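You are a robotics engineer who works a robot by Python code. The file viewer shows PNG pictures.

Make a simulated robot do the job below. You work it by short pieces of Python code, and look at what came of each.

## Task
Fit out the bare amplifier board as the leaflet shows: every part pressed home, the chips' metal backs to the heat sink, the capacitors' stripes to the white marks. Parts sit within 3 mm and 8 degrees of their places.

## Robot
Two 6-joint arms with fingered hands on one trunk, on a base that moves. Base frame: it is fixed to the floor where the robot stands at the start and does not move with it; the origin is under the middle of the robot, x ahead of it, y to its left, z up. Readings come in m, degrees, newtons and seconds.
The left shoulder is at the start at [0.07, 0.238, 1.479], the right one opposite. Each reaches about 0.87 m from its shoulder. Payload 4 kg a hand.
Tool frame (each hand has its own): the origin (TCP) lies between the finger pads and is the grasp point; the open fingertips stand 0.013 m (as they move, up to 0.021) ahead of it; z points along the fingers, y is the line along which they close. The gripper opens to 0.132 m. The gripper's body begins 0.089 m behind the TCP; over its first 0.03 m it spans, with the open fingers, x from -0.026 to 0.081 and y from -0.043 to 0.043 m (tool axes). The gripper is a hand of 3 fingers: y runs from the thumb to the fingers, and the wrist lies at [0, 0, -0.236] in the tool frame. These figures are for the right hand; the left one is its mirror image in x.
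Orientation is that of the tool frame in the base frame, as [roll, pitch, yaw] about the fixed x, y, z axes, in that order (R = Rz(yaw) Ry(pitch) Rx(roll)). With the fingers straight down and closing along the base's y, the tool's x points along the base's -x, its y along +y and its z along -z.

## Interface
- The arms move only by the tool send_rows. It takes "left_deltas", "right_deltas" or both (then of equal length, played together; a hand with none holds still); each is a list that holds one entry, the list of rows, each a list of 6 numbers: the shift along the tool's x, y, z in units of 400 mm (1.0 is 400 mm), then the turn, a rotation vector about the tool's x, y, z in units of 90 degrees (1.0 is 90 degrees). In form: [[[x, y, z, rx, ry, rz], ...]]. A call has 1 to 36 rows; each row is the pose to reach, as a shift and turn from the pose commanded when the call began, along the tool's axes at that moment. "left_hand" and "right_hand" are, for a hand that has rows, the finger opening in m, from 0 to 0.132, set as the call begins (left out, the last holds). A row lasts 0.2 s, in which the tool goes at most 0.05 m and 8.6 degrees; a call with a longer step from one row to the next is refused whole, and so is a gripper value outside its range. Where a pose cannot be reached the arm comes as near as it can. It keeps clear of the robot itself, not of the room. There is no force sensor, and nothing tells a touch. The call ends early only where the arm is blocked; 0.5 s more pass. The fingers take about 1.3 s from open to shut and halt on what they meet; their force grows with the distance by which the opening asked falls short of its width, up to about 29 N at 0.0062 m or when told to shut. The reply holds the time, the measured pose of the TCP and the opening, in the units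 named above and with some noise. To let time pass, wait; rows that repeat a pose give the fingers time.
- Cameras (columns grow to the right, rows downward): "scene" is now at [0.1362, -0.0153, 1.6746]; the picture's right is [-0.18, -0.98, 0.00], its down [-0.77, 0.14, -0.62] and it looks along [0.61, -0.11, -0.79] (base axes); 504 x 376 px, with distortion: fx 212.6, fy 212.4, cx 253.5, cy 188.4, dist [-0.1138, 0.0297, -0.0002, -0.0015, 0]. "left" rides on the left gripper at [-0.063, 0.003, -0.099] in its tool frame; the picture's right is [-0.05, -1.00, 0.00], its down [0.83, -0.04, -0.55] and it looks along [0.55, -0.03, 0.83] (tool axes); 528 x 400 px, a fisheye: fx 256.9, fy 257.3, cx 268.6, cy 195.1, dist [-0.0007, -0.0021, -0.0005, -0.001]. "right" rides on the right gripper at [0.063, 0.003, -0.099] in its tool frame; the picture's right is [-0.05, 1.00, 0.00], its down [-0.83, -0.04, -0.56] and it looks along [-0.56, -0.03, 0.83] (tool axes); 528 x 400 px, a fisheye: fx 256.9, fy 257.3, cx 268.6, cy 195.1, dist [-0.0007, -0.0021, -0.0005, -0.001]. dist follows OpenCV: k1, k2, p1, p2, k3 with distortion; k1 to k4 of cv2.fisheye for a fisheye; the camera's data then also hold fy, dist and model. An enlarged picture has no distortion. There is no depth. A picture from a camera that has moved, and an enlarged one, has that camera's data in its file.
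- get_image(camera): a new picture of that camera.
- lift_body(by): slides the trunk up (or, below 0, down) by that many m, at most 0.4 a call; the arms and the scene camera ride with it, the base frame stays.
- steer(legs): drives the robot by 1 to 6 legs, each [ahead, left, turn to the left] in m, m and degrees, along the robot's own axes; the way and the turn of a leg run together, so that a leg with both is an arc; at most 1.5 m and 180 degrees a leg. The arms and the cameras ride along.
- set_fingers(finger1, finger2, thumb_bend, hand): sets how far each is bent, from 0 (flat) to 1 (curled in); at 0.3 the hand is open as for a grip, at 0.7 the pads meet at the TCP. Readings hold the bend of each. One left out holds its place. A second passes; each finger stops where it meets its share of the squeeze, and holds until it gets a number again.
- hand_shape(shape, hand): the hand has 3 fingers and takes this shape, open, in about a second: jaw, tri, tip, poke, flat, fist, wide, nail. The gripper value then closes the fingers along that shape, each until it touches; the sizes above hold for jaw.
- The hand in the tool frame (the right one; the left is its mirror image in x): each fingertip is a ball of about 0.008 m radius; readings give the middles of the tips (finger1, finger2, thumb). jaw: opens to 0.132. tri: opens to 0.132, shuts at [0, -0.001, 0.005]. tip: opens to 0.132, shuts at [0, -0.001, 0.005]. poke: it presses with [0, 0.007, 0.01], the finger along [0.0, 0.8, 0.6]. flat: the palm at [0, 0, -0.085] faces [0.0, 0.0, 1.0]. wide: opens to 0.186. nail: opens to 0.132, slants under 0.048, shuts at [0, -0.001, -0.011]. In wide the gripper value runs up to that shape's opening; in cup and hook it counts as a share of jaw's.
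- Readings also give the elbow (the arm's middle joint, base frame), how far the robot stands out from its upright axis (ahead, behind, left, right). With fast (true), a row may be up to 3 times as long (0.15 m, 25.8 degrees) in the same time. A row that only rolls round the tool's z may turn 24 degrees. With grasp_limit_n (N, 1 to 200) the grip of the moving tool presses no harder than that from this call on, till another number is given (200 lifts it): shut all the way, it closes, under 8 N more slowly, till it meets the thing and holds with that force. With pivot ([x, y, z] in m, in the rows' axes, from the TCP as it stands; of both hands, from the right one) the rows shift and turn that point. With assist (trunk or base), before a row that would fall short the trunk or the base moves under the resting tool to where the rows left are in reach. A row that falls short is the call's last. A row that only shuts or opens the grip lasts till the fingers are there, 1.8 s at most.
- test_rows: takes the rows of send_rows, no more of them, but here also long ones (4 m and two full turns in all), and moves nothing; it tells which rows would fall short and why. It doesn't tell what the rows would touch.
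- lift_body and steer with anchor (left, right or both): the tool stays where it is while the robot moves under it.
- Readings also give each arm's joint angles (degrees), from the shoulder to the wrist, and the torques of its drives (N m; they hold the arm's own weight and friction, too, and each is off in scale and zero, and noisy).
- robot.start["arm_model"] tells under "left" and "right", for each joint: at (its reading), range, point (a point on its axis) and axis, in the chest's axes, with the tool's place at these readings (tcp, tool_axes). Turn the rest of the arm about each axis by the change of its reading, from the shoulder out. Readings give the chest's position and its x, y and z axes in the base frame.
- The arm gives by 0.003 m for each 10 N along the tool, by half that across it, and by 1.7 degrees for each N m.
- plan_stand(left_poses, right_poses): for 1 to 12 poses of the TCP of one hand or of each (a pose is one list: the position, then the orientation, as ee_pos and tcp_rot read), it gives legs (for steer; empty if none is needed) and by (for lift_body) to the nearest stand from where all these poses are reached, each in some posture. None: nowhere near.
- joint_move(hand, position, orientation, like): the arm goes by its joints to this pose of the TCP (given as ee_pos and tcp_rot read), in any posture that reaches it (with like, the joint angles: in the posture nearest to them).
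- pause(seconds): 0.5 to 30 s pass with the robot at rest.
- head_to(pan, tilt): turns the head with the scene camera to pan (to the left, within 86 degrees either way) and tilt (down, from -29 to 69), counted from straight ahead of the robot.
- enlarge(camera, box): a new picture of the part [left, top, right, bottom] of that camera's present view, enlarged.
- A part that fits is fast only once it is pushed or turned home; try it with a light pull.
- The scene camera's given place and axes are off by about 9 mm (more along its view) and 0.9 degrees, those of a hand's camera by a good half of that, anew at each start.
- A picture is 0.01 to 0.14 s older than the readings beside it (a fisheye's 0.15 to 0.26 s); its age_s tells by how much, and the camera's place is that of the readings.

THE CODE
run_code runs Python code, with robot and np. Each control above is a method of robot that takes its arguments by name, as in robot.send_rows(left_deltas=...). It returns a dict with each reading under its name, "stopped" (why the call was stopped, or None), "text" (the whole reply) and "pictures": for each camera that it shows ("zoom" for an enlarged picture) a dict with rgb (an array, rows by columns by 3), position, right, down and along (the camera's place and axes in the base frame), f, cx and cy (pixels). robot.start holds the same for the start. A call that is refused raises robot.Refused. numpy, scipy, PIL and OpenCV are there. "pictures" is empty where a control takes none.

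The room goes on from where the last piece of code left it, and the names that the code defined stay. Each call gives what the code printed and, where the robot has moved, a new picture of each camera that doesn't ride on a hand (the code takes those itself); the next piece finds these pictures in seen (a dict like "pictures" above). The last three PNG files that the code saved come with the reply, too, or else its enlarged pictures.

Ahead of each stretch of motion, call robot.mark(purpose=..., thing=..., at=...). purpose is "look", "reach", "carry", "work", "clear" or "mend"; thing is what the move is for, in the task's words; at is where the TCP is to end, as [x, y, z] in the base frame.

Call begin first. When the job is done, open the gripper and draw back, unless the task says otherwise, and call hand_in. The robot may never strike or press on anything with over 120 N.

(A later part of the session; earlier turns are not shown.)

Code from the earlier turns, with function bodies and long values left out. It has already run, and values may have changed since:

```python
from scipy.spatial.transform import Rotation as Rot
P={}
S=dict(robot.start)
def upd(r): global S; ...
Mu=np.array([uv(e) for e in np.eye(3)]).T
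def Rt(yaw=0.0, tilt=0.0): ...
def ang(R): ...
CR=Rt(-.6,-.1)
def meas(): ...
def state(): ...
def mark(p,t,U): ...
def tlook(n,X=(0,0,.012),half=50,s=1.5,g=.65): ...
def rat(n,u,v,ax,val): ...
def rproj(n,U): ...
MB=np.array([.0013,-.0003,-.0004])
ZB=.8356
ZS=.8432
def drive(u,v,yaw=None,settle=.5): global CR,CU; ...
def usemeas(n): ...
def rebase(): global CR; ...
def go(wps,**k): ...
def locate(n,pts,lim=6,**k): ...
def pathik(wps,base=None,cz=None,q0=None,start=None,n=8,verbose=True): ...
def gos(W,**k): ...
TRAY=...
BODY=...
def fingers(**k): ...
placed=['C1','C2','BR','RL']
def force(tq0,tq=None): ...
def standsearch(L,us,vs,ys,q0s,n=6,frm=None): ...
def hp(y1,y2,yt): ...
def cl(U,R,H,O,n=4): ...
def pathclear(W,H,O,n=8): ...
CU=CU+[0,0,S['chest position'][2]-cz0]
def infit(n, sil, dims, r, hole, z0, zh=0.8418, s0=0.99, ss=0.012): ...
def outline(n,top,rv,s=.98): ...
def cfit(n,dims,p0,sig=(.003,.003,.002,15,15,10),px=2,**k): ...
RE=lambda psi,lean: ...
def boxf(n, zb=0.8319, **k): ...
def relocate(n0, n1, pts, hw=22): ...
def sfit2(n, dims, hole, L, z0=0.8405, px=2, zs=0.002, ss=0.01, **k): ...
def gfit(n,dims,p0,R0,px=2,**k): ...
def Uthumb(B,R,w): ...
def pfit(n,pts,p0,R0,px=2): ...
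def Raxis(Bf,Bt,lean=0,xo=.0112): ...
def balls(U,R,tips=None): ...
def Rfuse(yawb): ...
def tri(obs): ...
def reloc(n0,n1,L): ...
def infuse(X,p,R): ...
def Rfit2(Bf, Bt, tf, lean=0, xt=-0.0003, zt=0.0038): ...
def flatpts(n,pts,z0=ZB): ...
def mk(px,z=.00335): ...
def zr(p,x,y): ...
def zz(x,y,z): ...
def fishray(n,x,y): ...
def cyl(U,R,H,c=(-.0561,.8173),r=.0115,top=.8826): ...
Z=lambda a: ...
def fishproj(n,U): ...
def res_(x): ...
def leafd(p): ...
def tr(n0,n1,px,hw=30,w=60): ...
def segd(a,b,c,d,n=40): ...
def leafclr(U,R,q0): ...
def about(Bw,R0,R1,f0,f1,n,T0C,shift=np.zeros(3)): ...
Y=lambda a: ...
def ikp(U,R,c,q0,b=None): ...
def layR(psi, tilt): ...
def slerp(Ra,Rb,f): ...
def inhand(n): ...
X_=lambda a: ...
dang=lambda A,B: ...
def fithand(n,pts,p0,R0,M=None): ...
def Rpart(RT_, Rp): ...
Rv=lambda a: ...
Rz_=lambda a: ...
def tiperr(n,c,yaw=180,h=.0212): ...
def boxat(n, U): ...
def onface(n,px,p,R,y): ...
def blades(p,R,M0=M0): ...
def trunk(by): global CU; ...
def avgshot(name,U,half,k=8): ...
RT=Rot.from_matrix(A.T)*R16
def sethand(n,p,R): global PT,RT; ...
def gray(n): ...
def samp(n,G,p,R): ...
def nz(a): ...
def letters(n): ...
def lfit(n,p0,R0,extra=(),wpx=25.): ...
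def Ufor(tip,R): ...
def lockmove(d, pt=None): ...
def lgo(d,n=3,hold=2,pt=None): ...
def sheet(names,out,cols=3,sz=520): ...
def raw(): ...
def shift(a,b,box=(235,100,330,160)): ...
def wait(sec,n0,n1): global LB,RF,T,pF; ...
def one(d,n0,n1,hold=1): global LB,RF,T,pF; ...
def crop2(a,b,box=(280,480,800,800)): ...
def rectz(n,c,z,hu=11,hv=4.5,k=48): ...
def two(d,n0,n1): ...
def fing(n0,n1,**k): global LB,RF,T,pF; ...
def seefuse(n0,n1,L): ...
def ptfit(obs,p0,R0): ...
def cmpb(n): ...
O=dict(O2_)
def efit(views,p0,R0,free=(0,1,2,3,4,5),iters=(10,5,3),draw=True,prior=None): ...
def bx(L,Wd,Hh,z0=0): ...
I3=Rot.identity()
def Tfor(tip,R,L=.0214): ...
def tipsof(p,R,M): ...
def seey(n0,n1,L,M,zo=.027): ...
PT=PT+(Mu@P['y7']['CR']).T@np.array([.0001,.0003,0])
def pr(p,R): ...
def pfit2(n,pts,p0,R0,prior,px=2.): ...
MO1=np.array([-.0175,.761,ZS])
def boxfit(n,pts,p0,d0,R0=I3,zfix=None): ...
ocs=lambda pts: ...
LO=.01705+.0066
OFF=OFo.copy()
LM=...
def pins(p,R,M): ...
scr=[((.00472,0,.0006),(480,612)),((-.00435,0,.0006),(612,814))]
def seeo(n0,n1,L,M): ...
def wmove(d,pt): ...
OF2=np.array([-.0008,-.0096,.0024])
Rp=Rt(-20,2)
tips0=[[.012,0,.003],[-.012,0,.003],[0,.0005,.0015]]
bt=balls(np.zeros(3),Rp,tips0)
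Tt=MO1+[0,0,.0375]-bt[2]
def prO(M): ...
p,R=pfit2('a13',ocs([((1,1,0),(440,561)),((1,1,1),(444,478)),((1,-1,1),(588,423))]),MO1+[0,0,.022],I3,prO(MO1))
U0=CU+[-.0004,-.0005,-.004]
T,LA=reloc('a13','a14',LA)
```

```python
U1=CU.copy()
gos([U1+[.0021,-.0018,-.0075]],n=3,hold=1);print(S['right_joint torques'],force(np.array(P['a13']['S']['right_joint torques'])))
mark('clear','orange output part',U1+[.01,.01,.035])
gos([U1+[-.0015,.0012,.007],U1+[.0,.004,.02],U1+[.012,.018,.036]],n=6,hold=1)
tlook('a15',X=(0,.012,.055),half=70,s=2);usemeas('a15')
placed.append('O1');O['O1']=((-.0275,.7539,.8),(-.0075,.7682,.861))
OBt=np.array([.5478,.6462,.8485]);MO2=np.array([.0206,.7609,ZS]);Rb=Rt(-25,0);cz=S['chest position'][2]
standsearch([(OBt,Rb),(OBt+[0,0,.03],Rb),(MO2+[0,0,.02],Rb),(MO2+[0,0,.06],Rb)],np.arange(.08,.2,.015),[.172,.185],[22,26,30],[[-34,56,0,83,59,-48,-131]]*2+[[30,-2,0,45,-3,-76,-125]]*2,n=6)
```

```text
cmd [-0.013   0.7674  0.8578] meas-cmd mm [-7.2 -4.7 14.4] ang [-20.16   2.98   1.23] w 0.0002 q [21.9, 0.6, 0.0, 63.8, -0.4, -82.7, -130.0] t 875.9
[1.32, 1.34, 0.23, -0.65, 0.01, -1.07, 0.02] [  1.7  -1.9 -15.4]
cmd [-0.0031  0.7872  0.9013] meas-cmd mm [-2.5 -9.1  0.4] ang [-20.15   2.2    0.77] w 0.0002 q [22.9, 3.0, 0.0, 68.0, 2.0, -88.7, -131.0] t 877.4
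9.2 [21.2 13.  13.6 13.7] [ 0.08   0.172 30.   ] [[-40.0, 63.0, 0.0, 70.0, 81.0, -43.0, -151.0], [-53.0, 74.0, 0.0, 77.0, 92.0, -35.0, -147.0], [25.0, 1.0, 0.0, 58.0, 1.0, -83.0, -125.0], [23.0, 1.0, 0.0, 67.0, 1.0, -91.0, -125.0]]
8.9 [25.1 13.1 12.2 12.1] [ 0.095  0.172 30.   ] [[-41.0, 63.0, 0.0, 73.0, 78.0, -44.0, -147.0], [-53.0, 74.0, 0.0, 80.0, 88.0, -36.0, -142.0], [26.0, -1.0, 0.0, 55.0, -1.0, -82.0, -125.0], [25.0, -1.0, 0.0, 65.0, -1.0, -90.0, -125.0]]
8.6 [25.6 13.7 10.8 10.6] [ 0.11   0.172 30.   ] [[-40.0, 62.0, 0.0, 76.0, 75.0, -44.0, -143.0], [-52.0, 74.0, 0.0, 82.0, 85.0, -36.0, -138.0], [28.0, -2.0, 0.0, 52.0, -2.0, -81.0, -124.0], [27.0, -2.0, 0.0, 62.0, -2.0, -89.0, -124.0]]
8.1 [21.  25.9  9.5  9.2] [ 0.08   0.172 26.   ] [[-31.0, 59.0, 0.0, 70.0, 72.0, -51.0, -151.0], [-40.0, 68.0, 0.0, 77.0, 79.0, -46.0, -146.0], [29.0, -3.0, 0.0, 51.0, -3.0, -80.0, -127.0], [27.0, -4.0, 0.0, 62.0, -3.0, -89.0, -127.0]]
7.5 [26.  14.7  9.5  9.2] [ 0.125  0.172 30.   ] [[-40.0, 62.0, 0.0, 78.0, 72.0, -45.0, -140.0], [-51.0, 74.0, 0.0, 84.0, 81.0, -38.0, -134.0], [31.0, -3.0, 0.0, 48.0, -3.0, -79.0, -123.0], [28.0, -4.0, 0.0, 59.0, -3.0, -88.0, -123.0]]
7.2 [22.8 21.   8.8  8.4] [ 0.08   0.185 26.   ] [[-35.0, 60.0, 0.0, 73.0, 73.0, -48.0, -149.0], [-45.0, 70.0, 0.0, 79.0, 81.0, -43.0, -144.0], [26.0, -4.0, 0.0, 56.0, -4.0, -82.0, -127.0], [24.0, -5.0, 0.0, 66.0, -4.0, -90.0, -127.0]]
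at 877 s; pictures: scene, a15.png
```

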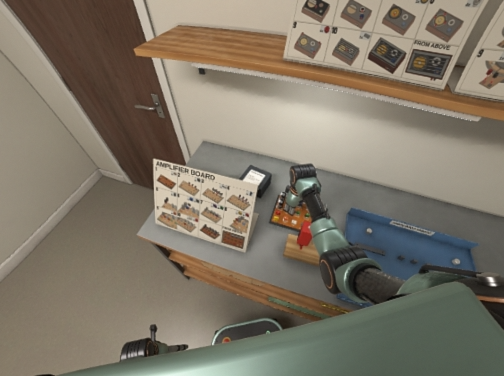

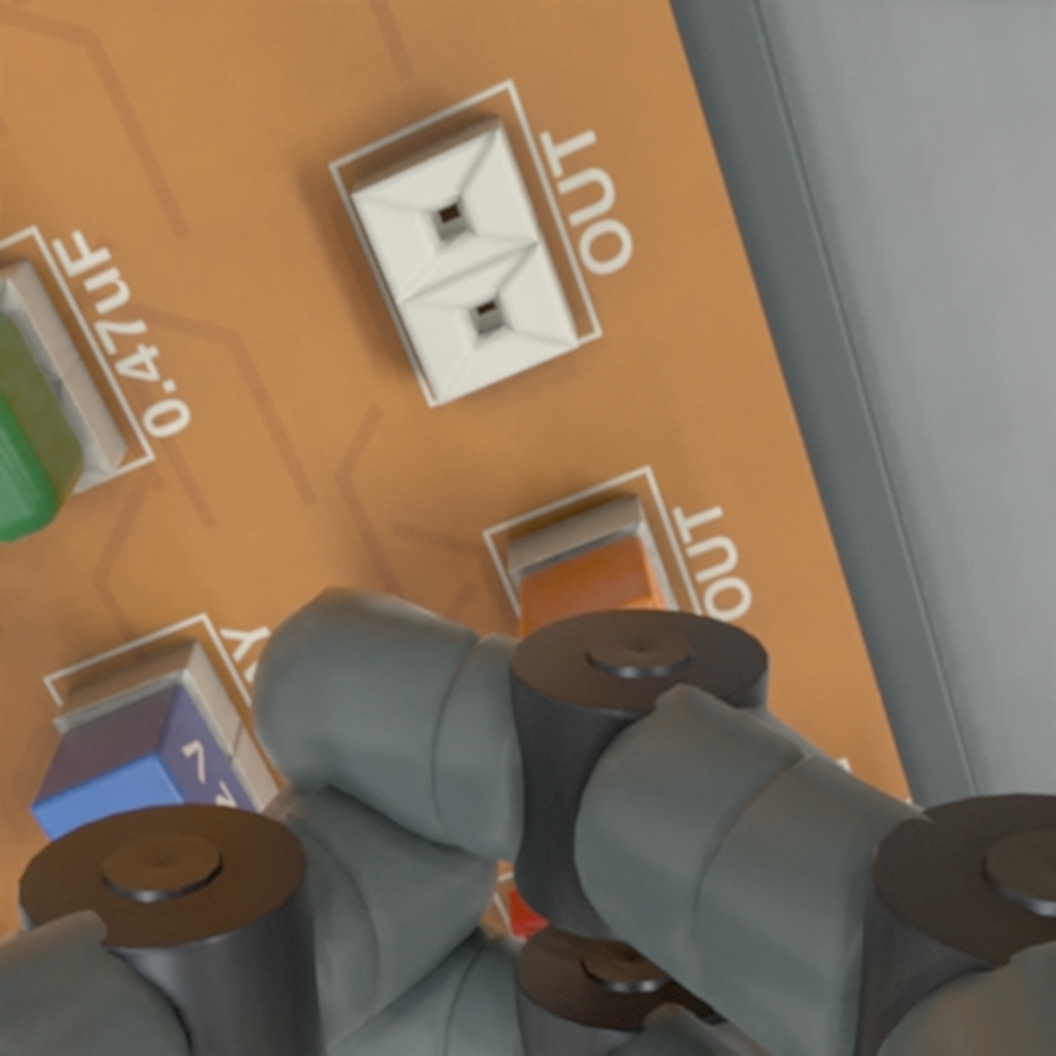

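```python
mark('reach','orange output part',OBt)
print(cl(np.array([.09,.778,.90]),CR,np.vstack([hp(0,0,0),BODY]),O,4))
drive(.11,.172,28);rebase()
off=np.array([-.0019,-.0008,0]);offT=Mu@Rb@off;print(offT)
Uh=OBt+offT+[0,.007,.021]
W=[(np.array([.24,.78,.925]),slerp(CR,Rb,.6)),(Uh+[-.03,.03,.022],Rb),(Uh,Rb)]
print(pathclear(W,np.vstack([hp(.021,.021,-.022),BODY]),{**O,**TRAY}));pathik(W,n=4)
gos(W,step=.04,blend=.04,hold=3,grip=.022,limit=200)
tlook('b1',X=(0,0,.028),half=50,s=2);usemeas('b1');P['b1']['T']=meas()[0]+MB;print(P['b1']['T'])
```

```text
TONE:30.9#0 F2:32.5#42 BASS:35.8#21 VOL:41.1#42
base [ 0.1076  0.1697 28.2   ] cmd [0.0821 0.7864 0.9013] meas-cmd mm [ 3.1 -5.8  1.3] ang [-22.01   2.21   0.82] w 0.0002 q [22.9, 3.1, 0.0, 68.0, 2.0, -88.7, -131.0] t 879.0
[-0.0014  0.0015  0.    ]
[(10.3, 'oB:10.3#21'), (11.4, 'oB:11.4#21'), (13.5, 'oB:13.5#21')]
 at [0.24  0.78  0.925] q [  11.   25.    0.   81.   24.  -93. -132.] err 0.0 clr 0.142 elbow [0.361 0.484 1.168]
 at [0.516 0.685 0.892] q [ -34.   67.    0.   81.   73.  -53. -137.] err 0.0 clr 0.328 elbow [0.565 0.441 1.325]
 at [0.546 0.655 0.87 ] q [ -39.   66.    0.   78.   76.  -47. -142.] err 0.0 clr 0.351 elbow [0.57  0.429 1.327]
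 min [ -39.    8.    0.   70.    7.  -93. -142.] max [  21.   67.    0.   88.   76.  -47. -129.] maxstep 13.0 err 0.0 clr 0.086
cmd [0.5464 0.6547 0.8695] meas-cmd mm [ 1.7 -4.7 -3.7] ang [-24.87   0.26   0.69] w 0.0217 q [-41.6, 66.6, 0.0, 79.0, 76.9, -44.4, -141.7] t 883.5
[0.5494 0.6497 0.8654]
at 883 s; pictures: scene, b1.png
```

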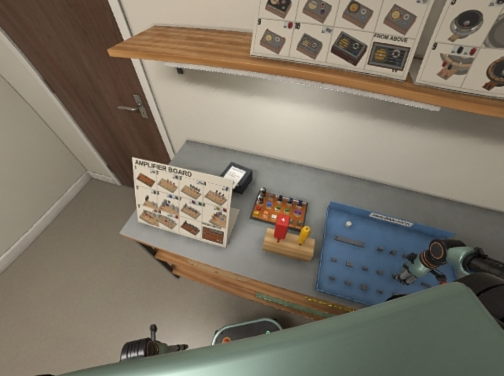

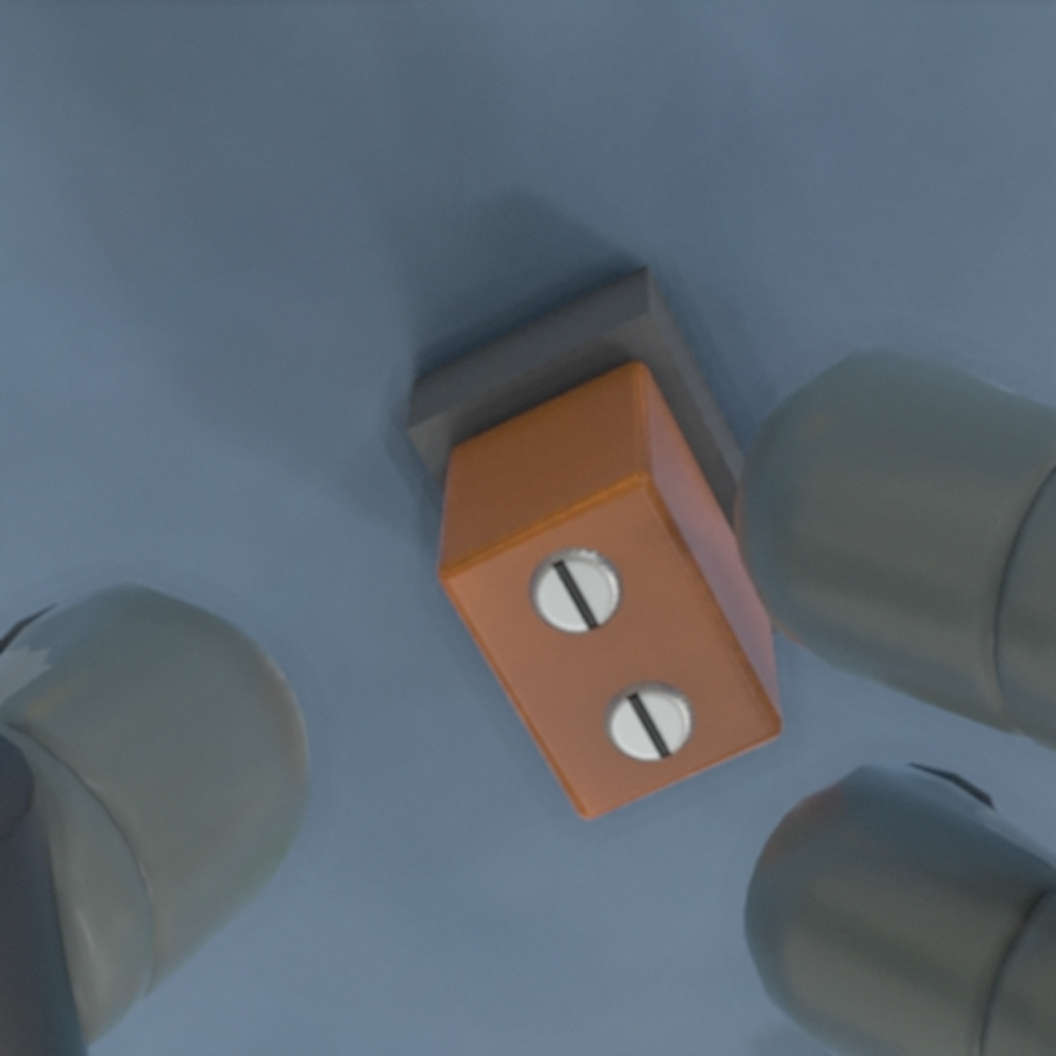

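```python
pb=[((1,1,0),(436,578)),((1,-1,0),(648,473)),((-1,1,0),(587,822)),((-1,-1,0),(783,733)),((1,1,1),(453,447)),((1,-1,1),(642,357))]
scb=[(scr[0][0],(576,590)),(scr[1][0],(649,722))]
pB,RB=pfit('b1',ocs(pb)+scb,OBt,I3);print(np.degrees(RB.as_rotvec()))
# same fit with the top at its known height
pB2,RB2=pfit2('b1',ocs(pb)+scb,pB,I3,lambda p,R:np.r_[(p[2]-.8485)/.0004,R.as_rotvec()[:2]/.005])
d=pB2+offT+[0,0,-.0012]-P['b1']['T'];print(d)
gos([CU+d*[1,1,.25],CU+d],n=5,blend=.003,hold=3)
tlook('b2',X=(0,0,.012),half=50,s=2);usemeas('b2');P['b2']['T']=meas()[0]+MB
print(P['b2']['T'],rproj('b2',pB2+RB2.apply([a for a,b in ocs(pb)+scb])-P['b2']['T']).round(0).tolist())
```

```text
b1 rms px 1.9 top [0.5451 0.6466 0.8464]
 width [ 1. -0.  0.] thick [ 0.    1.   -0.01] up [-0.    0.01  1.  ]
[-0.6751 -0.0655 -0.1722]
[-0.6 -1.5  0.4  0.1 -1.6  0.5  2.6  0.2 -2.   1.3  0.6 -1.3 -0.1  1.   0.5  0.1 -1.9 -0.9  0.2] [0.5456 0.6463 0.8477] [-0.3  0.1 -0.3]
[-0.0052 -0.0018 -0.0188]
cmd [0.5412 0.6529 0.8507] meas-cmd mm [ 0.6 -5.8 -3. ] ang [-24.88   0.24   0.59] w 0.0217 q [-36.4, 60.7, 0.0, 76.4, 71.2, -47.5, -143.2] t 885.1
[0.5431 0.6468 0.8473] [[301.0, 526.0], [545.0, 411.0], [481.0, 805.0], [713.0, 705.0], [331.0, 375.0], [550.0, 268.0], [463.0, 546.0], [553.0, 692.0]]
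at 885 s; pictures: scene, b2.png
```

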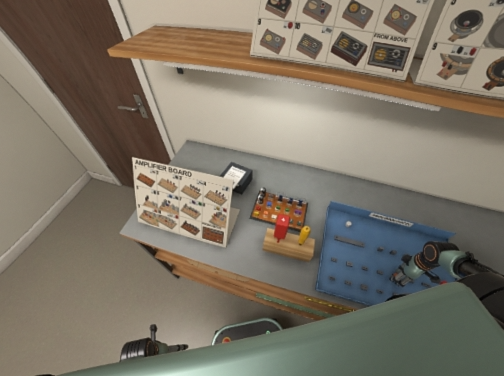

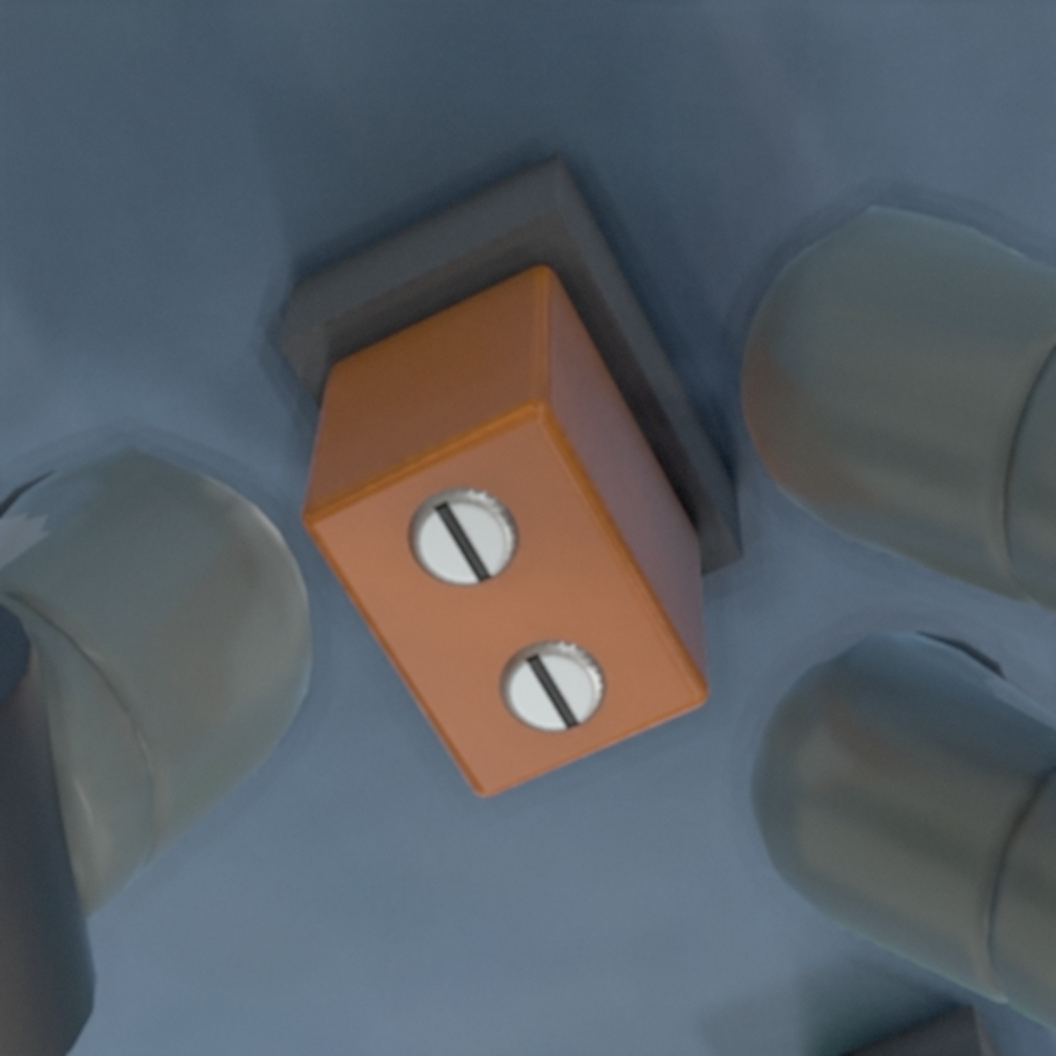

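```python
import inspect
state()
```

```text
cmd [0.5412 0.6529 0.8507] meas-cmd mm [ 0.6 -5.8 -3. ] ang [-24.88   0.24   0.59] w 0.0217 q [-36.4, 60.7, 0.0, 76.4, 71.2, -47.5, -143.2] t 885.1
at 885 s; pictures: none, as the robot has not moved
```

```python
print(offT,pB2,np.degrees(RB2.as_rotvec()),LO)
print(S['right_fingertips'],S['right_bend'])
tlook('b3',X=(0,0,.012),half=50,s=2)
```

```text
[-0.0014  0.0015  0.    ] [0.5456 0.6463 0.8477] [-0.2539  0.0617 -0.3216] 0.023649999999999997
[[0.0119, 0.0193, 0.0052], [-0.0118, 0.0189, 0.005], [0.0001, -0.0198, 0.004]] [0.64, 0.63, 0.63]
at 885 s; pictures: b3.png
```

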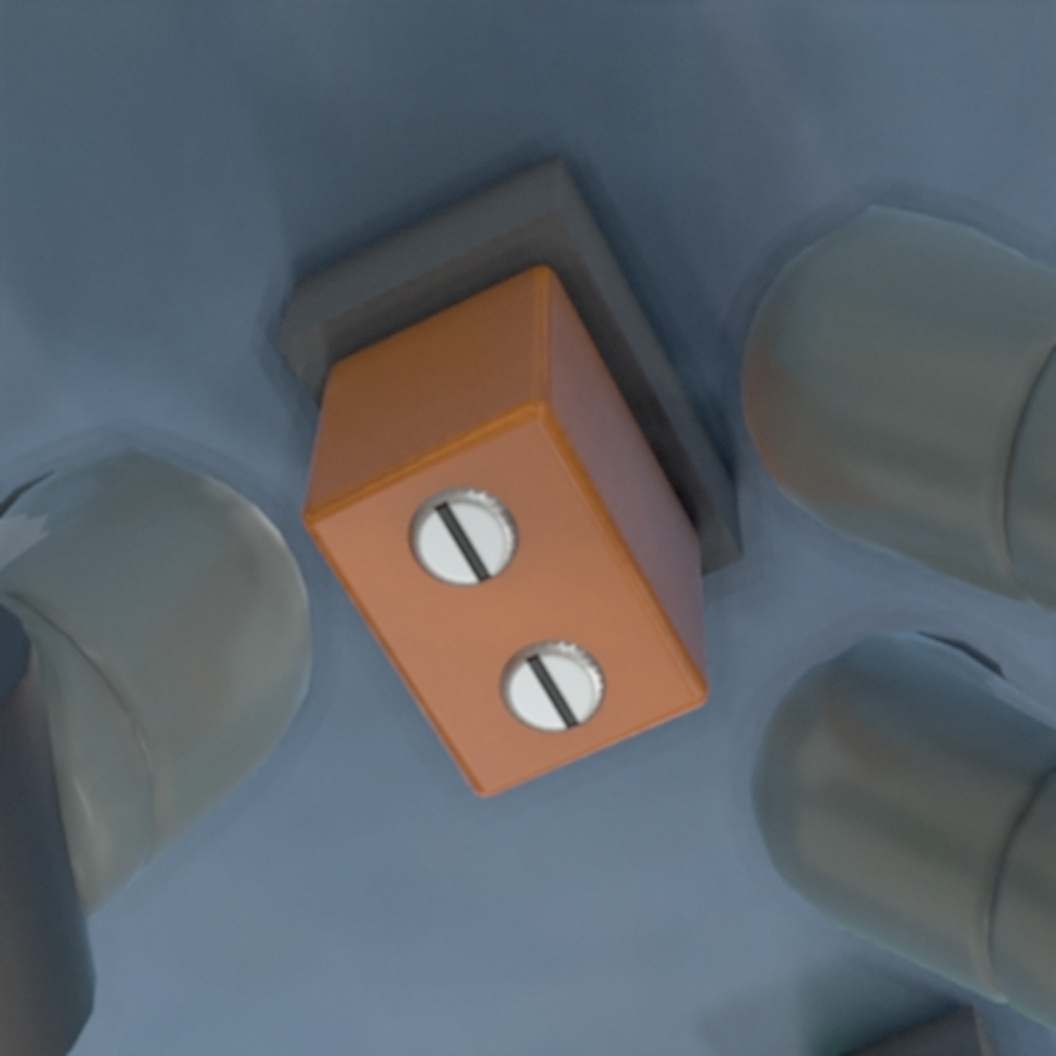

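```python
print(PT,np.degrees(RT.as_rotvec()))
mark('reach','second orange terminal',CU+OFF)
fingers(finger1=.703,finger2=.684,thumb_bend=.679);upd(robot.pause(seconds=.5));print(S['right_fingertips'],S['right_bend']);state()
tlook('b4',X=(0,0,.012),half=50,s=2)
```

```text
[0.0017 0.0007 0.0018] [-171.3699   39.5593    7.2978]
tips [[0.0121, 0.0092, 0.0048], [-0.0116, 0.0123, 0.0053], [-0.0002, -0.0146, 0.0051]] [0.7, 0.68, 0.68] w 0.0107 t 886.4
[[0.0121, 0.0092, 0.0048], [-0.0116, 0.0123, 0.0053], [-0.0001, -0.0131, 0.004]] [0.7, 0.68, 0.67]
cmd [0.5412 0.6529 0.8507] meas-cmd mm [ 0.7 -5.8 -2.9] ang [-24.88   0.24   0.59] w 0.0107 q [-36.4, 60.7, 0.0, 76.4, 71.2, -47.5, -143.2] t 886.9
at 887 s; pictures: scene, b4.png
```

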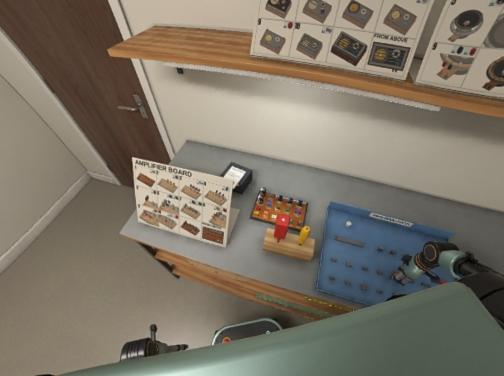

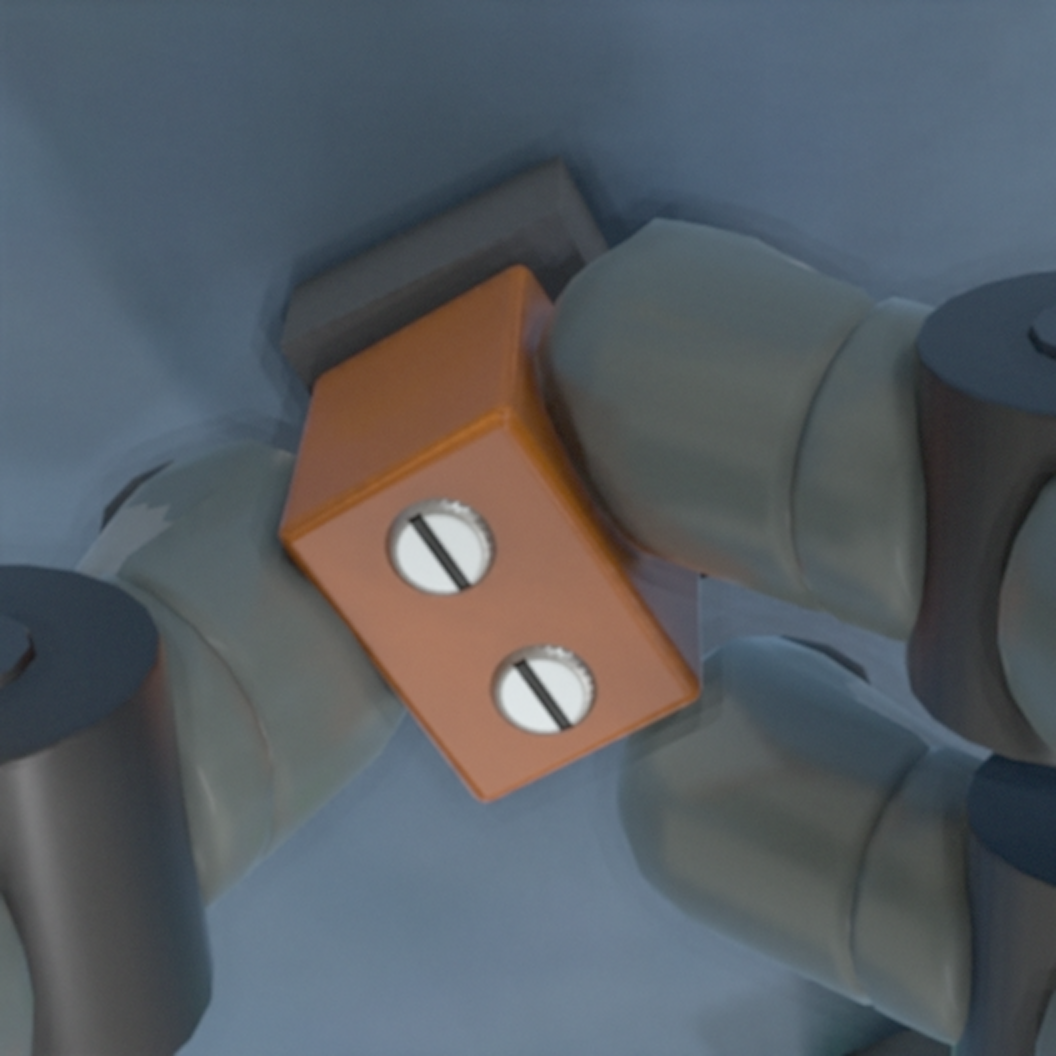

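```python
mark('carry','second orange terminal',MO2+[0,0,.035])
gos([(CU+[0,0,.025],CR)],n=4,hold=2)
print(S['right_fingertips'],S['right_bend'])
tlook('b5',X=(0,0,.012),half=50,s=2)
print(scr)
```

```text
cmd [0.5412 0.6529 0.8757] meas-cmd mm [ 1.  -6.2 -3.5] ang [-24.85   0.25   0.61] w 0.0107 q [-44.8, 69.3, 0.0, 81.9, 77.8, -42.3, -138.5] t 888.4
[[0.0121, 0.0085, 0.0051], [-0.0116, 0.0123, 0.0053], [-0.0001, -0.0131, 0.004]] [0.7, 0.68, 0.67]
[((0.00472, 0, 0.0006), (480, 612)), ((-0.00435, 0, 0.0006), (612, 814))]
at 888 s; pictures: scene, b5.png
```

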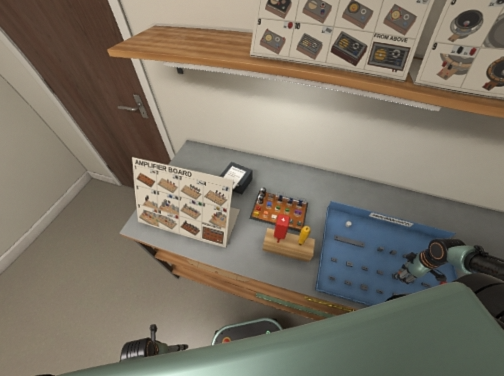

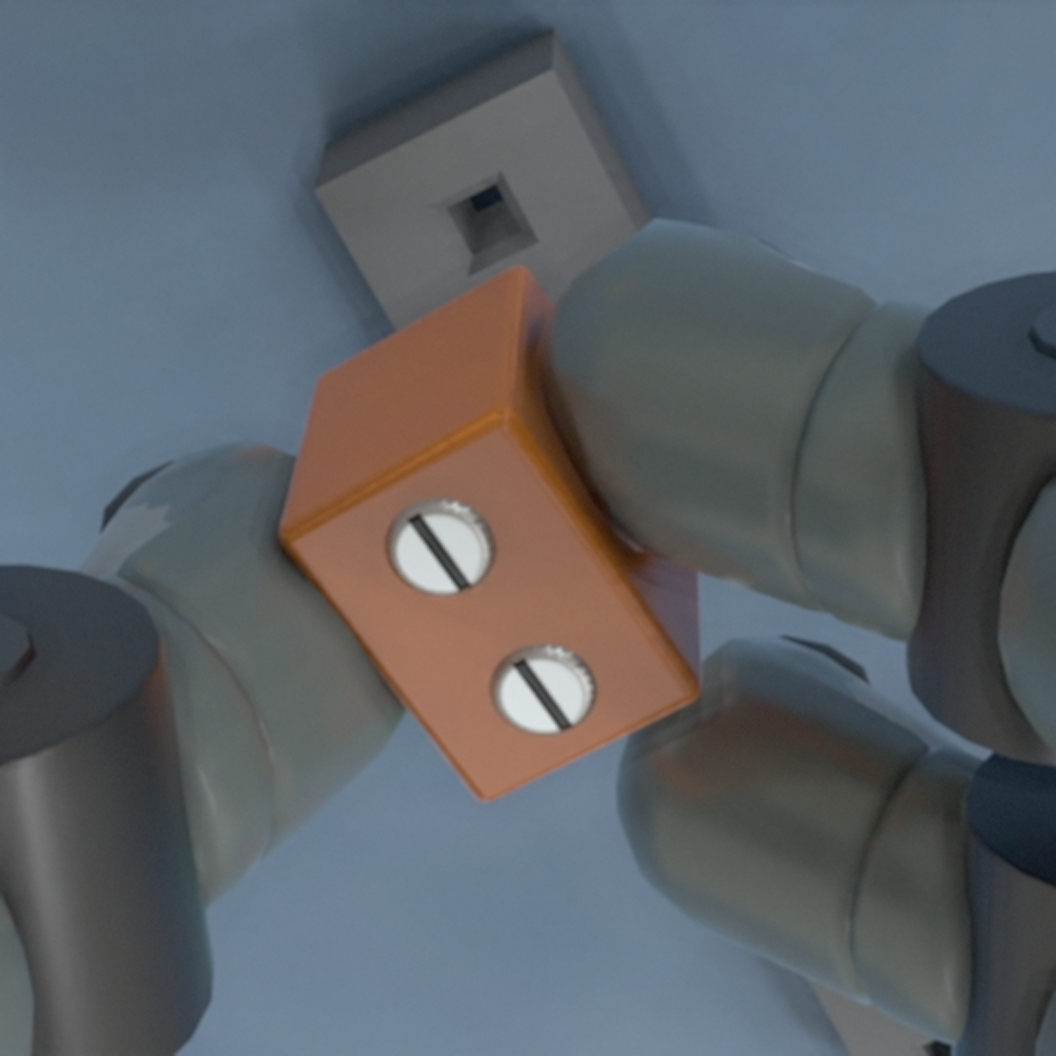

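```python
usemeas('b5');P['b5']['T']=meas()[0]+MB
pts=ocs([((1,1,0),(278,541)),((1,-1,0),(503,411)),((-1,1,0),(482,804)),((-1,-1,0),(703,695)),((1,1,1),(316,378)),((1,-1,1),(524,262))])+[((0.00472, 0, 0.0006),(441,547)),((-0.00435, 0, 0.0006),(543,690))]
p,R=pfit('b5',pts,P['b5']['T'],Rot.identity());print(np.degrees(R.as_rotvec()).round(1))
sethand('b5',p,R);print(PT)
print((rproj('b5',p-P['b5']['T']+R.apply([a for a,b in pts]))-[b for a,b in pts]).round(1))
Rg=Mu.T@RT.inv().as_matrix();print(ang(Rg))
Th=Tfor(MO2+[0,0,.009],Rg,LO);print(Th)
W=[(np.array([.50,.68,.905]),CR),(np.array([.22,.79,.925]),Rg),(Th+[.001,.0096,-.0024]+[0,0,.035],Rg),(Th+[.001,.0096,-.0024],Rg)]
H=np.vstack([hp(.009,.0123,-.0131),BODY])
print(pathclear(W,H,{**O,**TRAY}));pathik(W,n=4,verbose=True);print(go(W,test=True,step=.04))
for dz in (0,-.009,-.011): print(cl(Th+[0,0,dz],Rg,H,O,3))
```

```text
b5 rms px 1.9 top [0.5465 0.6466 0.8723]
 width [1.   0.08 0.01] thick [-0.08  1.   -0.04] up [-0.01  0.04  1.  ]
[-2.2 -0.4  4.3]
[ 0.0026 -0.0014 -0.0006]
[[-1.5 -1.1]
 [ 3.9  0.3]
 [-0.3 -0.4]
 [ 0.6 -2.5]
 [ 0.9  2.6]
 [ 0.5 -1.7]
 [-2.7  3.2]
 [-1.4 -0.4]]
[-29.1769   2.3373   1.4837]
[0.0176 0.7609 0.8753]
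[(4.3, 'O1:4.3#42'), (7.3, 'O1:7.3#42'), (10.9, 'O1:10.9#42')]
 at [0.5   0.68  0.905] q [ -39.   72.    0.   87.   74.  -50. -131.] err 0.0 clr 0.316 elbow [0.571 0.452 1.35 ]
 at [0.22  0.79  0.925] q [  13.   22.    0.   80.   21.  -92. -126.] err 0.0 clr 0.134 elbow [0.345 0.486 1.165]
 at [0.019 0.771 0.908] q [  28.   -4.    0.   61.   -4.  -87. -121.] err 0.0 clr 0.07 elbow [0.181 0.488 1.178]
 at [0.019 0.771 0.873] q [  29.   -4.    0.   53.   -4.  -79. -120.] err 0.0 clr 0.046 elbow [0.18  0.495 1.182]
 min [ -42.   -4.    0.   53.   -4.  -92. -137.] max [  29.   72.    0.   90.   76.  -46. -120.] maxstep 17.0 err 0.0 clr 0.046
every row is in reach
right fingertips at the last pose, as now bent (base frame): [[0.733, 0.169, 0.868], [0.735, 0.193, 0.869], [0.757, 0.175, 0.87]]
O1:5.2#42 O2:20.0#21 F1:22.5#0
O1:0.3#43 O2:11.6#21 board:17.5#21
O1:-0.3#43 O2:9.6#0 board:15.5#21
at 888 s; pictures: scene
```

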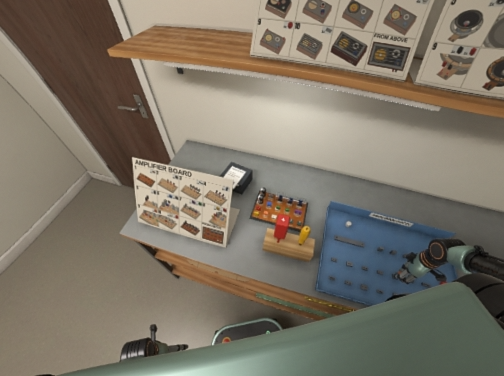

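```python
Uh=Th+[.001,.0096,-.0024]
W=[(np.array([.45,.71,.908]),CR),(np.array([.22,.79,.925]),Rg),(Uh+[0,0,.04],Rg),(Uh+[0,0,.002],Rg)]
print(pathclear(W,H,{**O,**TRAY}))
mark('carry','second orange terminal',Th+[0,0,-.0105])
gos(W,step=.04,blend=.04,hold=2)
print(S['right_fingertips'])
tlook('b6',X=(0,0,.022),half=62,s=2);usemeas('b6');P['b6']['T']=meas()[0]+MB
print(P['b6']['T'],Th)
for k in LM: print(k,LM[k],rproj('b6',np.array(LM[k])-P['b6']['T']).round(0)) if isinstance(LM,dict) else print(k,rproj('b6',np.array(k)-P['b6']['T']).round(0))
```

```text
[(5.6, 'O1:5.6#42'), (9.2, 'O1:9.2#42'), (13.3, 'O1:13.3#42')]
cmd [0.0186 0.7705 0.8749] meas-cmd mm [-1.2 -6.6  0.5] ang [-28.97   2.52   1.96] w 0.0105 q [26.8, -4.1, 0.0, 57.1, -4.1, -80.8, -120.4] t 892.8
[[0.0121, 0.0085, 0.0051], [-0.0116, 0.0123, 0.0053], [-0.0001, -0.0131, 0.004]]
[0.0187 0.7636 0.875 ] [0.0176 0.7609 0.8753]
O1a (-0.0293, 0.752, 0.8356) [[955. 807.]]
O1b (-0.0057, 0.752, 0.8356) [[830. 604.]]
O1c (-0.0057, 0.7697, 0.8356) [[643. 698.]]
O1d (-0.0293, 0.7697, 0.8356) [[776. 889.]]
O2a (0.0089, 0.752, 0.8356) [[743. 464.]]
O2d (0.0089, 0.7697, 0.8356) [[552. 567.]]
A1b (-0.0455, 0.7422, 0.8356) [[1133.  889.]]
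A1c (-0.0455, 0.7552, 0.8356) [[1000.  946.]]
A3b (-0.0455, 0.7726, 0.8356) [[ 831. 1018.]]
RLb (-0.0026, 0.8013, 0.8356) [[320. 826.]]
F1a (0.0147, 0.7985, 0.8356) [[227. 669.]]
O2b (0.0327, 0.752, 0.8356) [[584. 206.]]
O2c (0.0327, 0.7697, 0.8356) [[385. 327.]]
at 893 s; pictures: scene, b6.png
```

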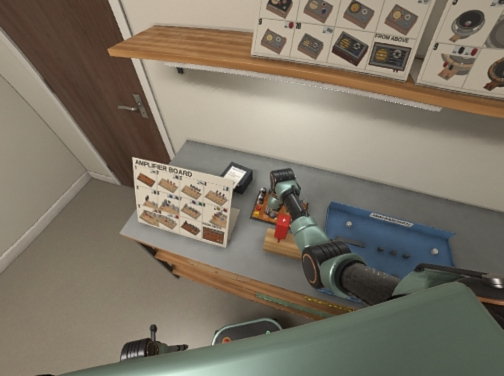

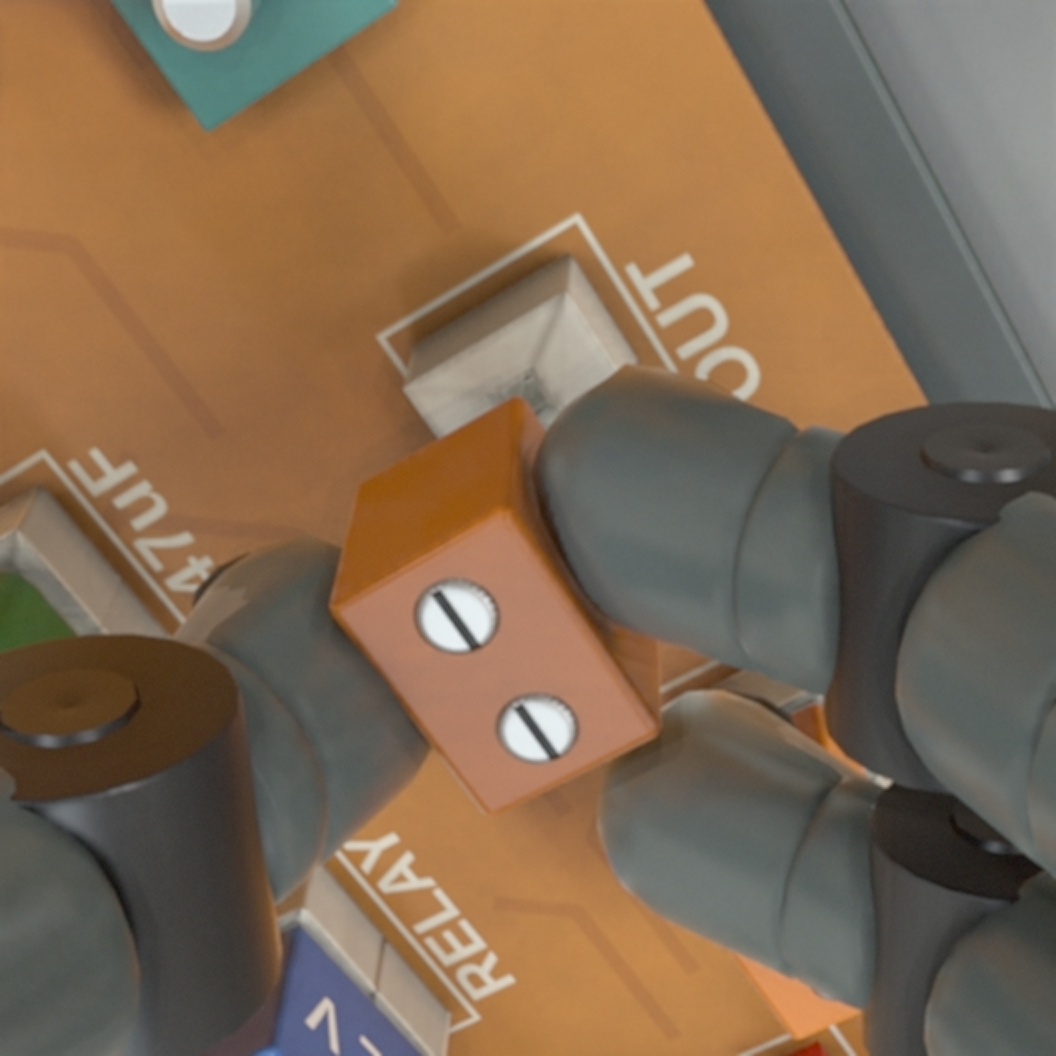

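```python
L6=[(LM['O2b'],(579,215)),(LM['O2c'],(378,337)),((.0381,.7985,ZB),(44,451)),((.0305,.7539,ZS),(570,257)),((.0305,.7681,ZS),(403,387))]
T6=locate('b6',L6,lim=10);print(T6,(rproj('b6',np.array([a for a,b in L6])-T6)-[b for a,b in L6]).round(0));P['b6']['T']=T6
print(rproj('b6',np.array([LM['RLb'],MO2+[.00455,0,0]])-T6))
pins(*inhand('b6'),MO2)
p,R=inhand('b6');print(rproj('b6',p-T6+R.apply([a for a,b in pts])).round(0))
```

```text
b6 TCP in board frame [0.0185 0.7633 0.8751] minus reading [-0.2 -0.4  0.1] minus cmd [-0.1 -7.2  0.2] rms 9.5
[0.0185 0.7633 0.8751] [[  0.  -9.]
 [  2. -11.]
 [ -2.  -1.]
 [ -0.  26.]
 [  1.  -7.]]
[[315.5635 825.4733]
 [526.5902 391.6442]]
near [5.28 2.5  8.76] far [-3.82  2.47  8.83] mid [0.73 2.49 8.8 ] rot [0.3 0.4 0.2]
[[331. 615.]
 [511. 514.]
 [492. 822.]
 [666. 735.]
 [362. 490.]
 [525. 395.]
 [458. 623.]
 [539. 732.]]
at 893 s; pictures: none, as the robot has not moved
```

```python
L6=[(LM['O2b'],(579,215)),(LM['O2c'],(378,337)),((.0381,.7985,ZB),(44,451)),((.0305,.7539,ZS),(569,289)),((.0305,.7681,ZS),(403,387))]
T6=locate('b6',L6);print(T6,(rproj('b6',np.array([a for a,b in L6])-T6)-[b for a,b in L6]).round(0));P['b6']['T']=T6
pts6=ocs([((1,1,0),(329,608)),((1,-1,0),(508,507)),((-1,1,0),(492,814)),((-1,-1,0),(662,730)),((1,1,1),(359,487)),((1,-1,1),(522,394))])+[((0.00472, 0, 0.0006),(457,616)),((-0.00435, 0, 0.0006),(538,727))]
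p,R=pfit('b6',pts6,*inhand('b6'));pins(p,R,MO2)
print(rproj('b6',np.array([LM['RLb'],MO2+[.00455,0,0]])-T6))
print(P['b6']['cx'],P['b6']['cy'],P['b6']['f'],P['b5']['cx'],P['b5']['cy'],P['b5']['f'])
p0,R0=inhand('b6');print((p-p0)*1000)
```

```text
b6 TCP in board frame [0.0191 0.7628 0.8757] minus reading [ 0.4 -0.8  0.7] minus cmd [ 0.5 -7.7  0.7] rms 2.2
[0.0191 0.7628 0.8757] [[-1. -1.]
 [ 2. -4.]
 [-0.  5.]
 [-1.  1.]
 [ 1. -0.]]
b6 rms px 1.2 top [0.0221 0.763  0.8752]
 width [ 1.    0.   -0.01] thick [-0.    1.    0.02] up [ 0.01 -0.02  1.  ]
near [5.69 2.49 8.3 ] far [-3.41  2.44  8.42] mid [1.14 2.46 8.36] rot [0.9 0.8 0.3]
[[315.8277 828.6938]
 [525.6954 398.0796]]
282.8 418.3 1018.8 288.0 411.2 1297.5
[-0.0192  0.2159 -0.964 ]
at 893 s; pictures: none, as the robot has not moved
```

```python
sethand('b6',(p+p0)/2,Rot.concatenate([R,R0]).mean())
tq0=np.array(S['right_joint torques']);print(tq0)
gos([(CU+[-.0008,-.0024,-.0065],CR)],n=3,hold=2)
T7,L7=seeo('b6','b7',L6,MO2);print(force(tq0))
```

```text
[ 9.98 -0.77  0.24  5.54  0.15  0.09  0.01]
cmd [0.0178 0.7681 0.8684] meas-cmd mm [ 1.3 -5.3  0.4] ang [-29.     2.5    1.87] w 0.0105 q [26.7, -4.1, 0.0, 56.3, -4.1, -79.9, -120.4] t 893.9
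4 marks [(np.int64(579), np.int64(278)), (np.int64(373), np.int64(401)), (np.int64(32), np.int64(515)), (np.int64(569), np.int64(351))]
b7 TCP in board frame [0.0211 0.7618 0.8693] minus reading [ 0.6 -0.7  0.9] minus cmd [ 3.3 -6.3  0.9] rms 3.2
near [7.79 1.26 2.43] far [-1.31  1.22  2.51] mid [3.24 1.24 2.47] rot [0.5 0.5 0.2]
[9.81, -0.46, 0.26, 5.66, 0.05, 0.0, 0.04]
[ 0.7 -0.3  0.5]
at 894 s; pictures: scene, b7.png, b7z.png
```

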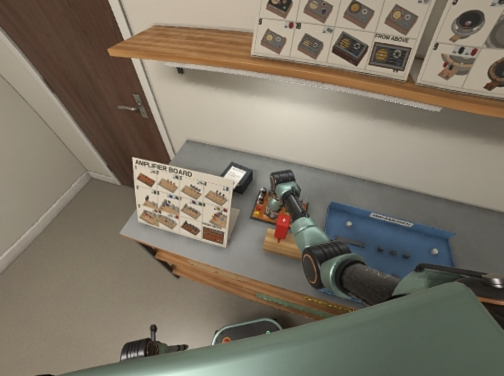

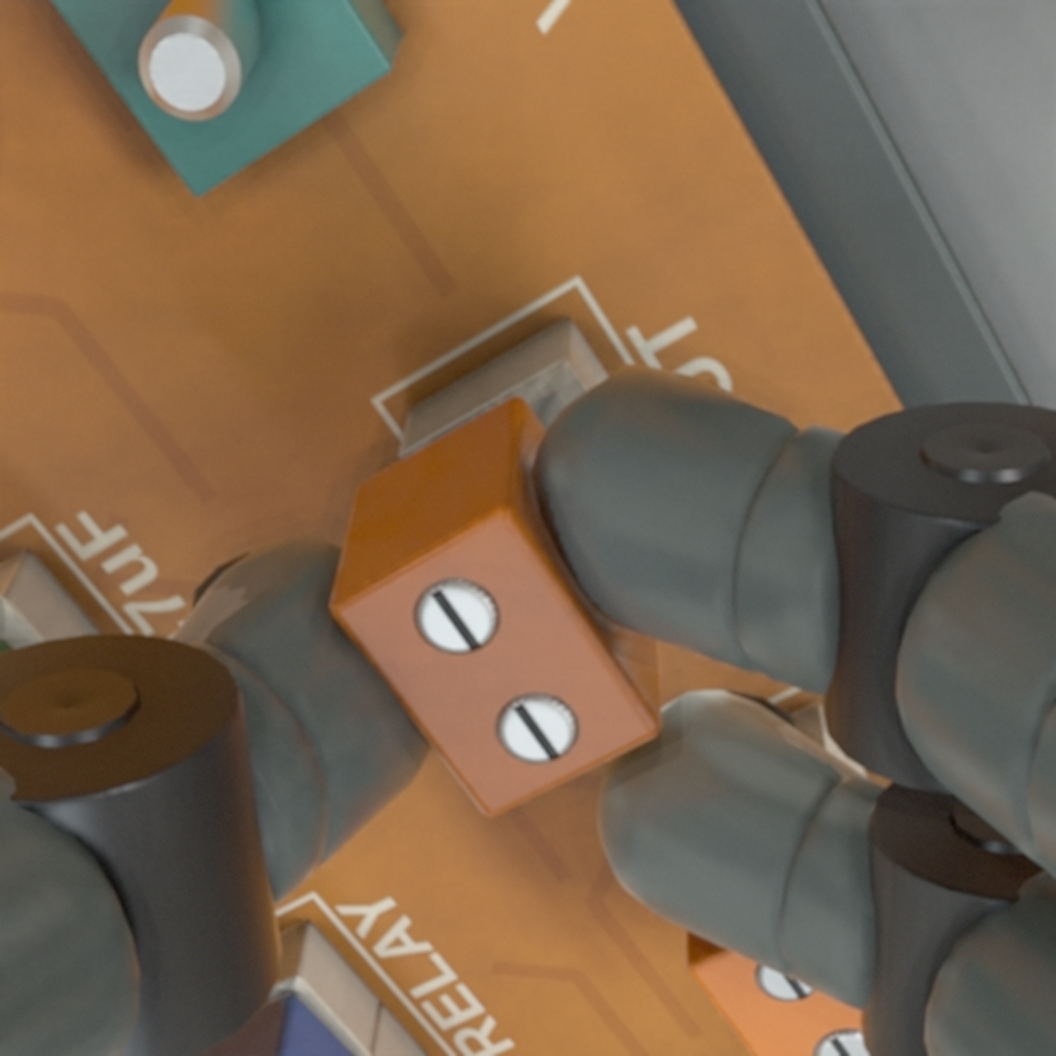

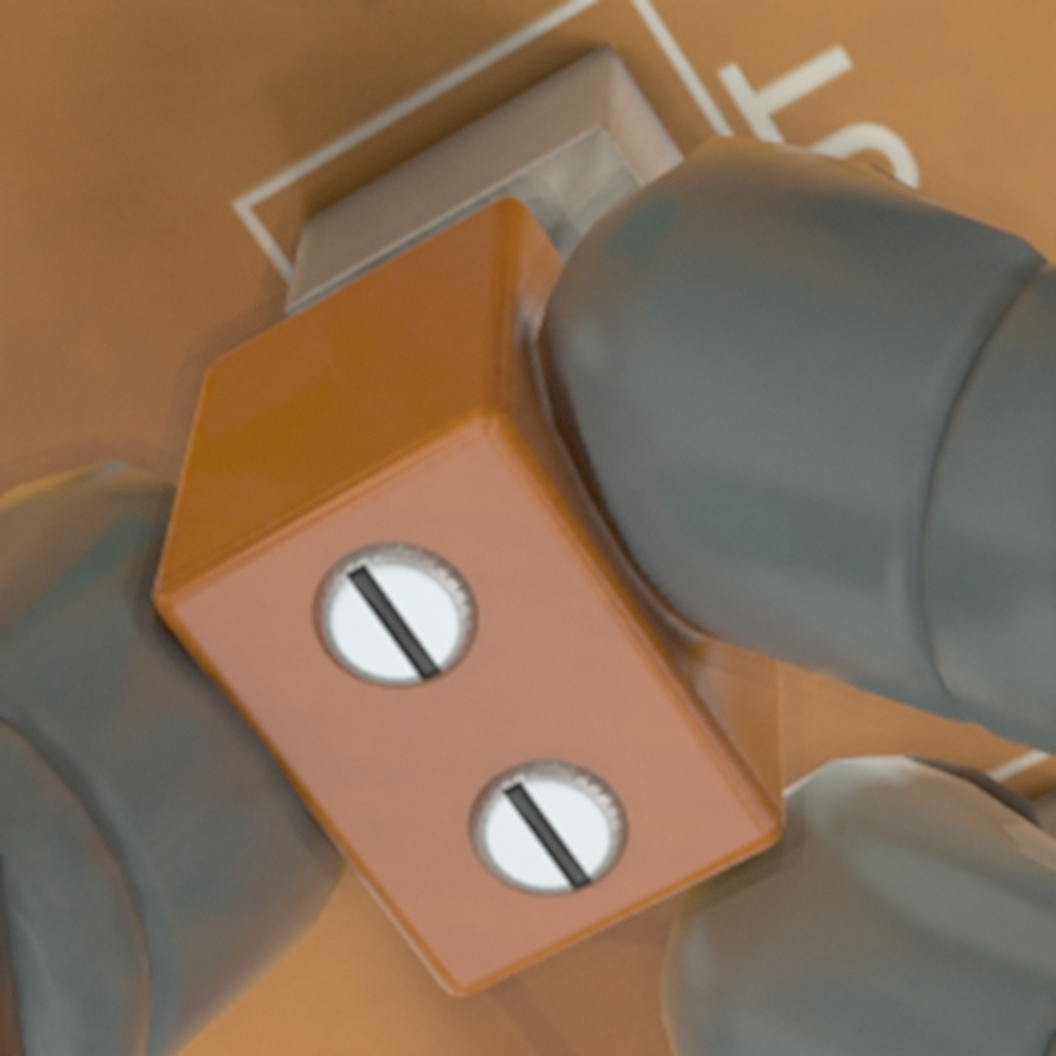

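```python
L7=L7+[(LM['RLb'],(313,894))]
print(locate('b7',L7))
pins(*inhand('b7'),MO2)
gos([(CU+[-.003,-.0012,-.0003],CR)],n=2,hold=2)
T8,L8=seeo('b7','b8',L7,MO2);print(force(tq0))
```

```text
b7 TCP in board frame [0.0211 0.7619 0.8692] minus reading [ 0.6 -0.6  0.8] minus cmd [ 3.2 -6.2  0.8] rms 3.0
[0.0211 0.7619 0.8692]
near [7.78 1.31 2.32] far [-1.32  1.28  2.4 ] mid [3.23 1.29 2.36] rot [0.5 0.5 0.2]
cmd [0.0148 0.7669 0.8681] meas-cmd mm [ 1.8 -6.2  0.6] ang [-29.05   2.47   1.89] w 0.0105 q [26.5, -4.4, 0.0, 56.4, -4.4, -79.9, -120.2] t 894.8
3 marks [(np.int64(537), np.int64(272)), (np.int64(332), np.int64(395)), (np.int64(525), np.int64(343))]
b8 TCP in board frame [0.0188 0.7598 0.8681] minus reading [ 0.9 -0.7 -0.2] minus cmd [ 4.  -7.1 -0. ] rms 3.6
near [ 5.51 -0.78  1.26] far [-3.59 -0.81  1.34] mid [ 0.96 -0.79  1.3 ] rot [0.5 0.5 0.1]
[10.43, -0.89, 0.25, 5.45, 0.06, 0.0, 0.03]
[-0.1 -0.1  0.6]
at 895 s; pictures: scene, b8.png, b8z.png
```

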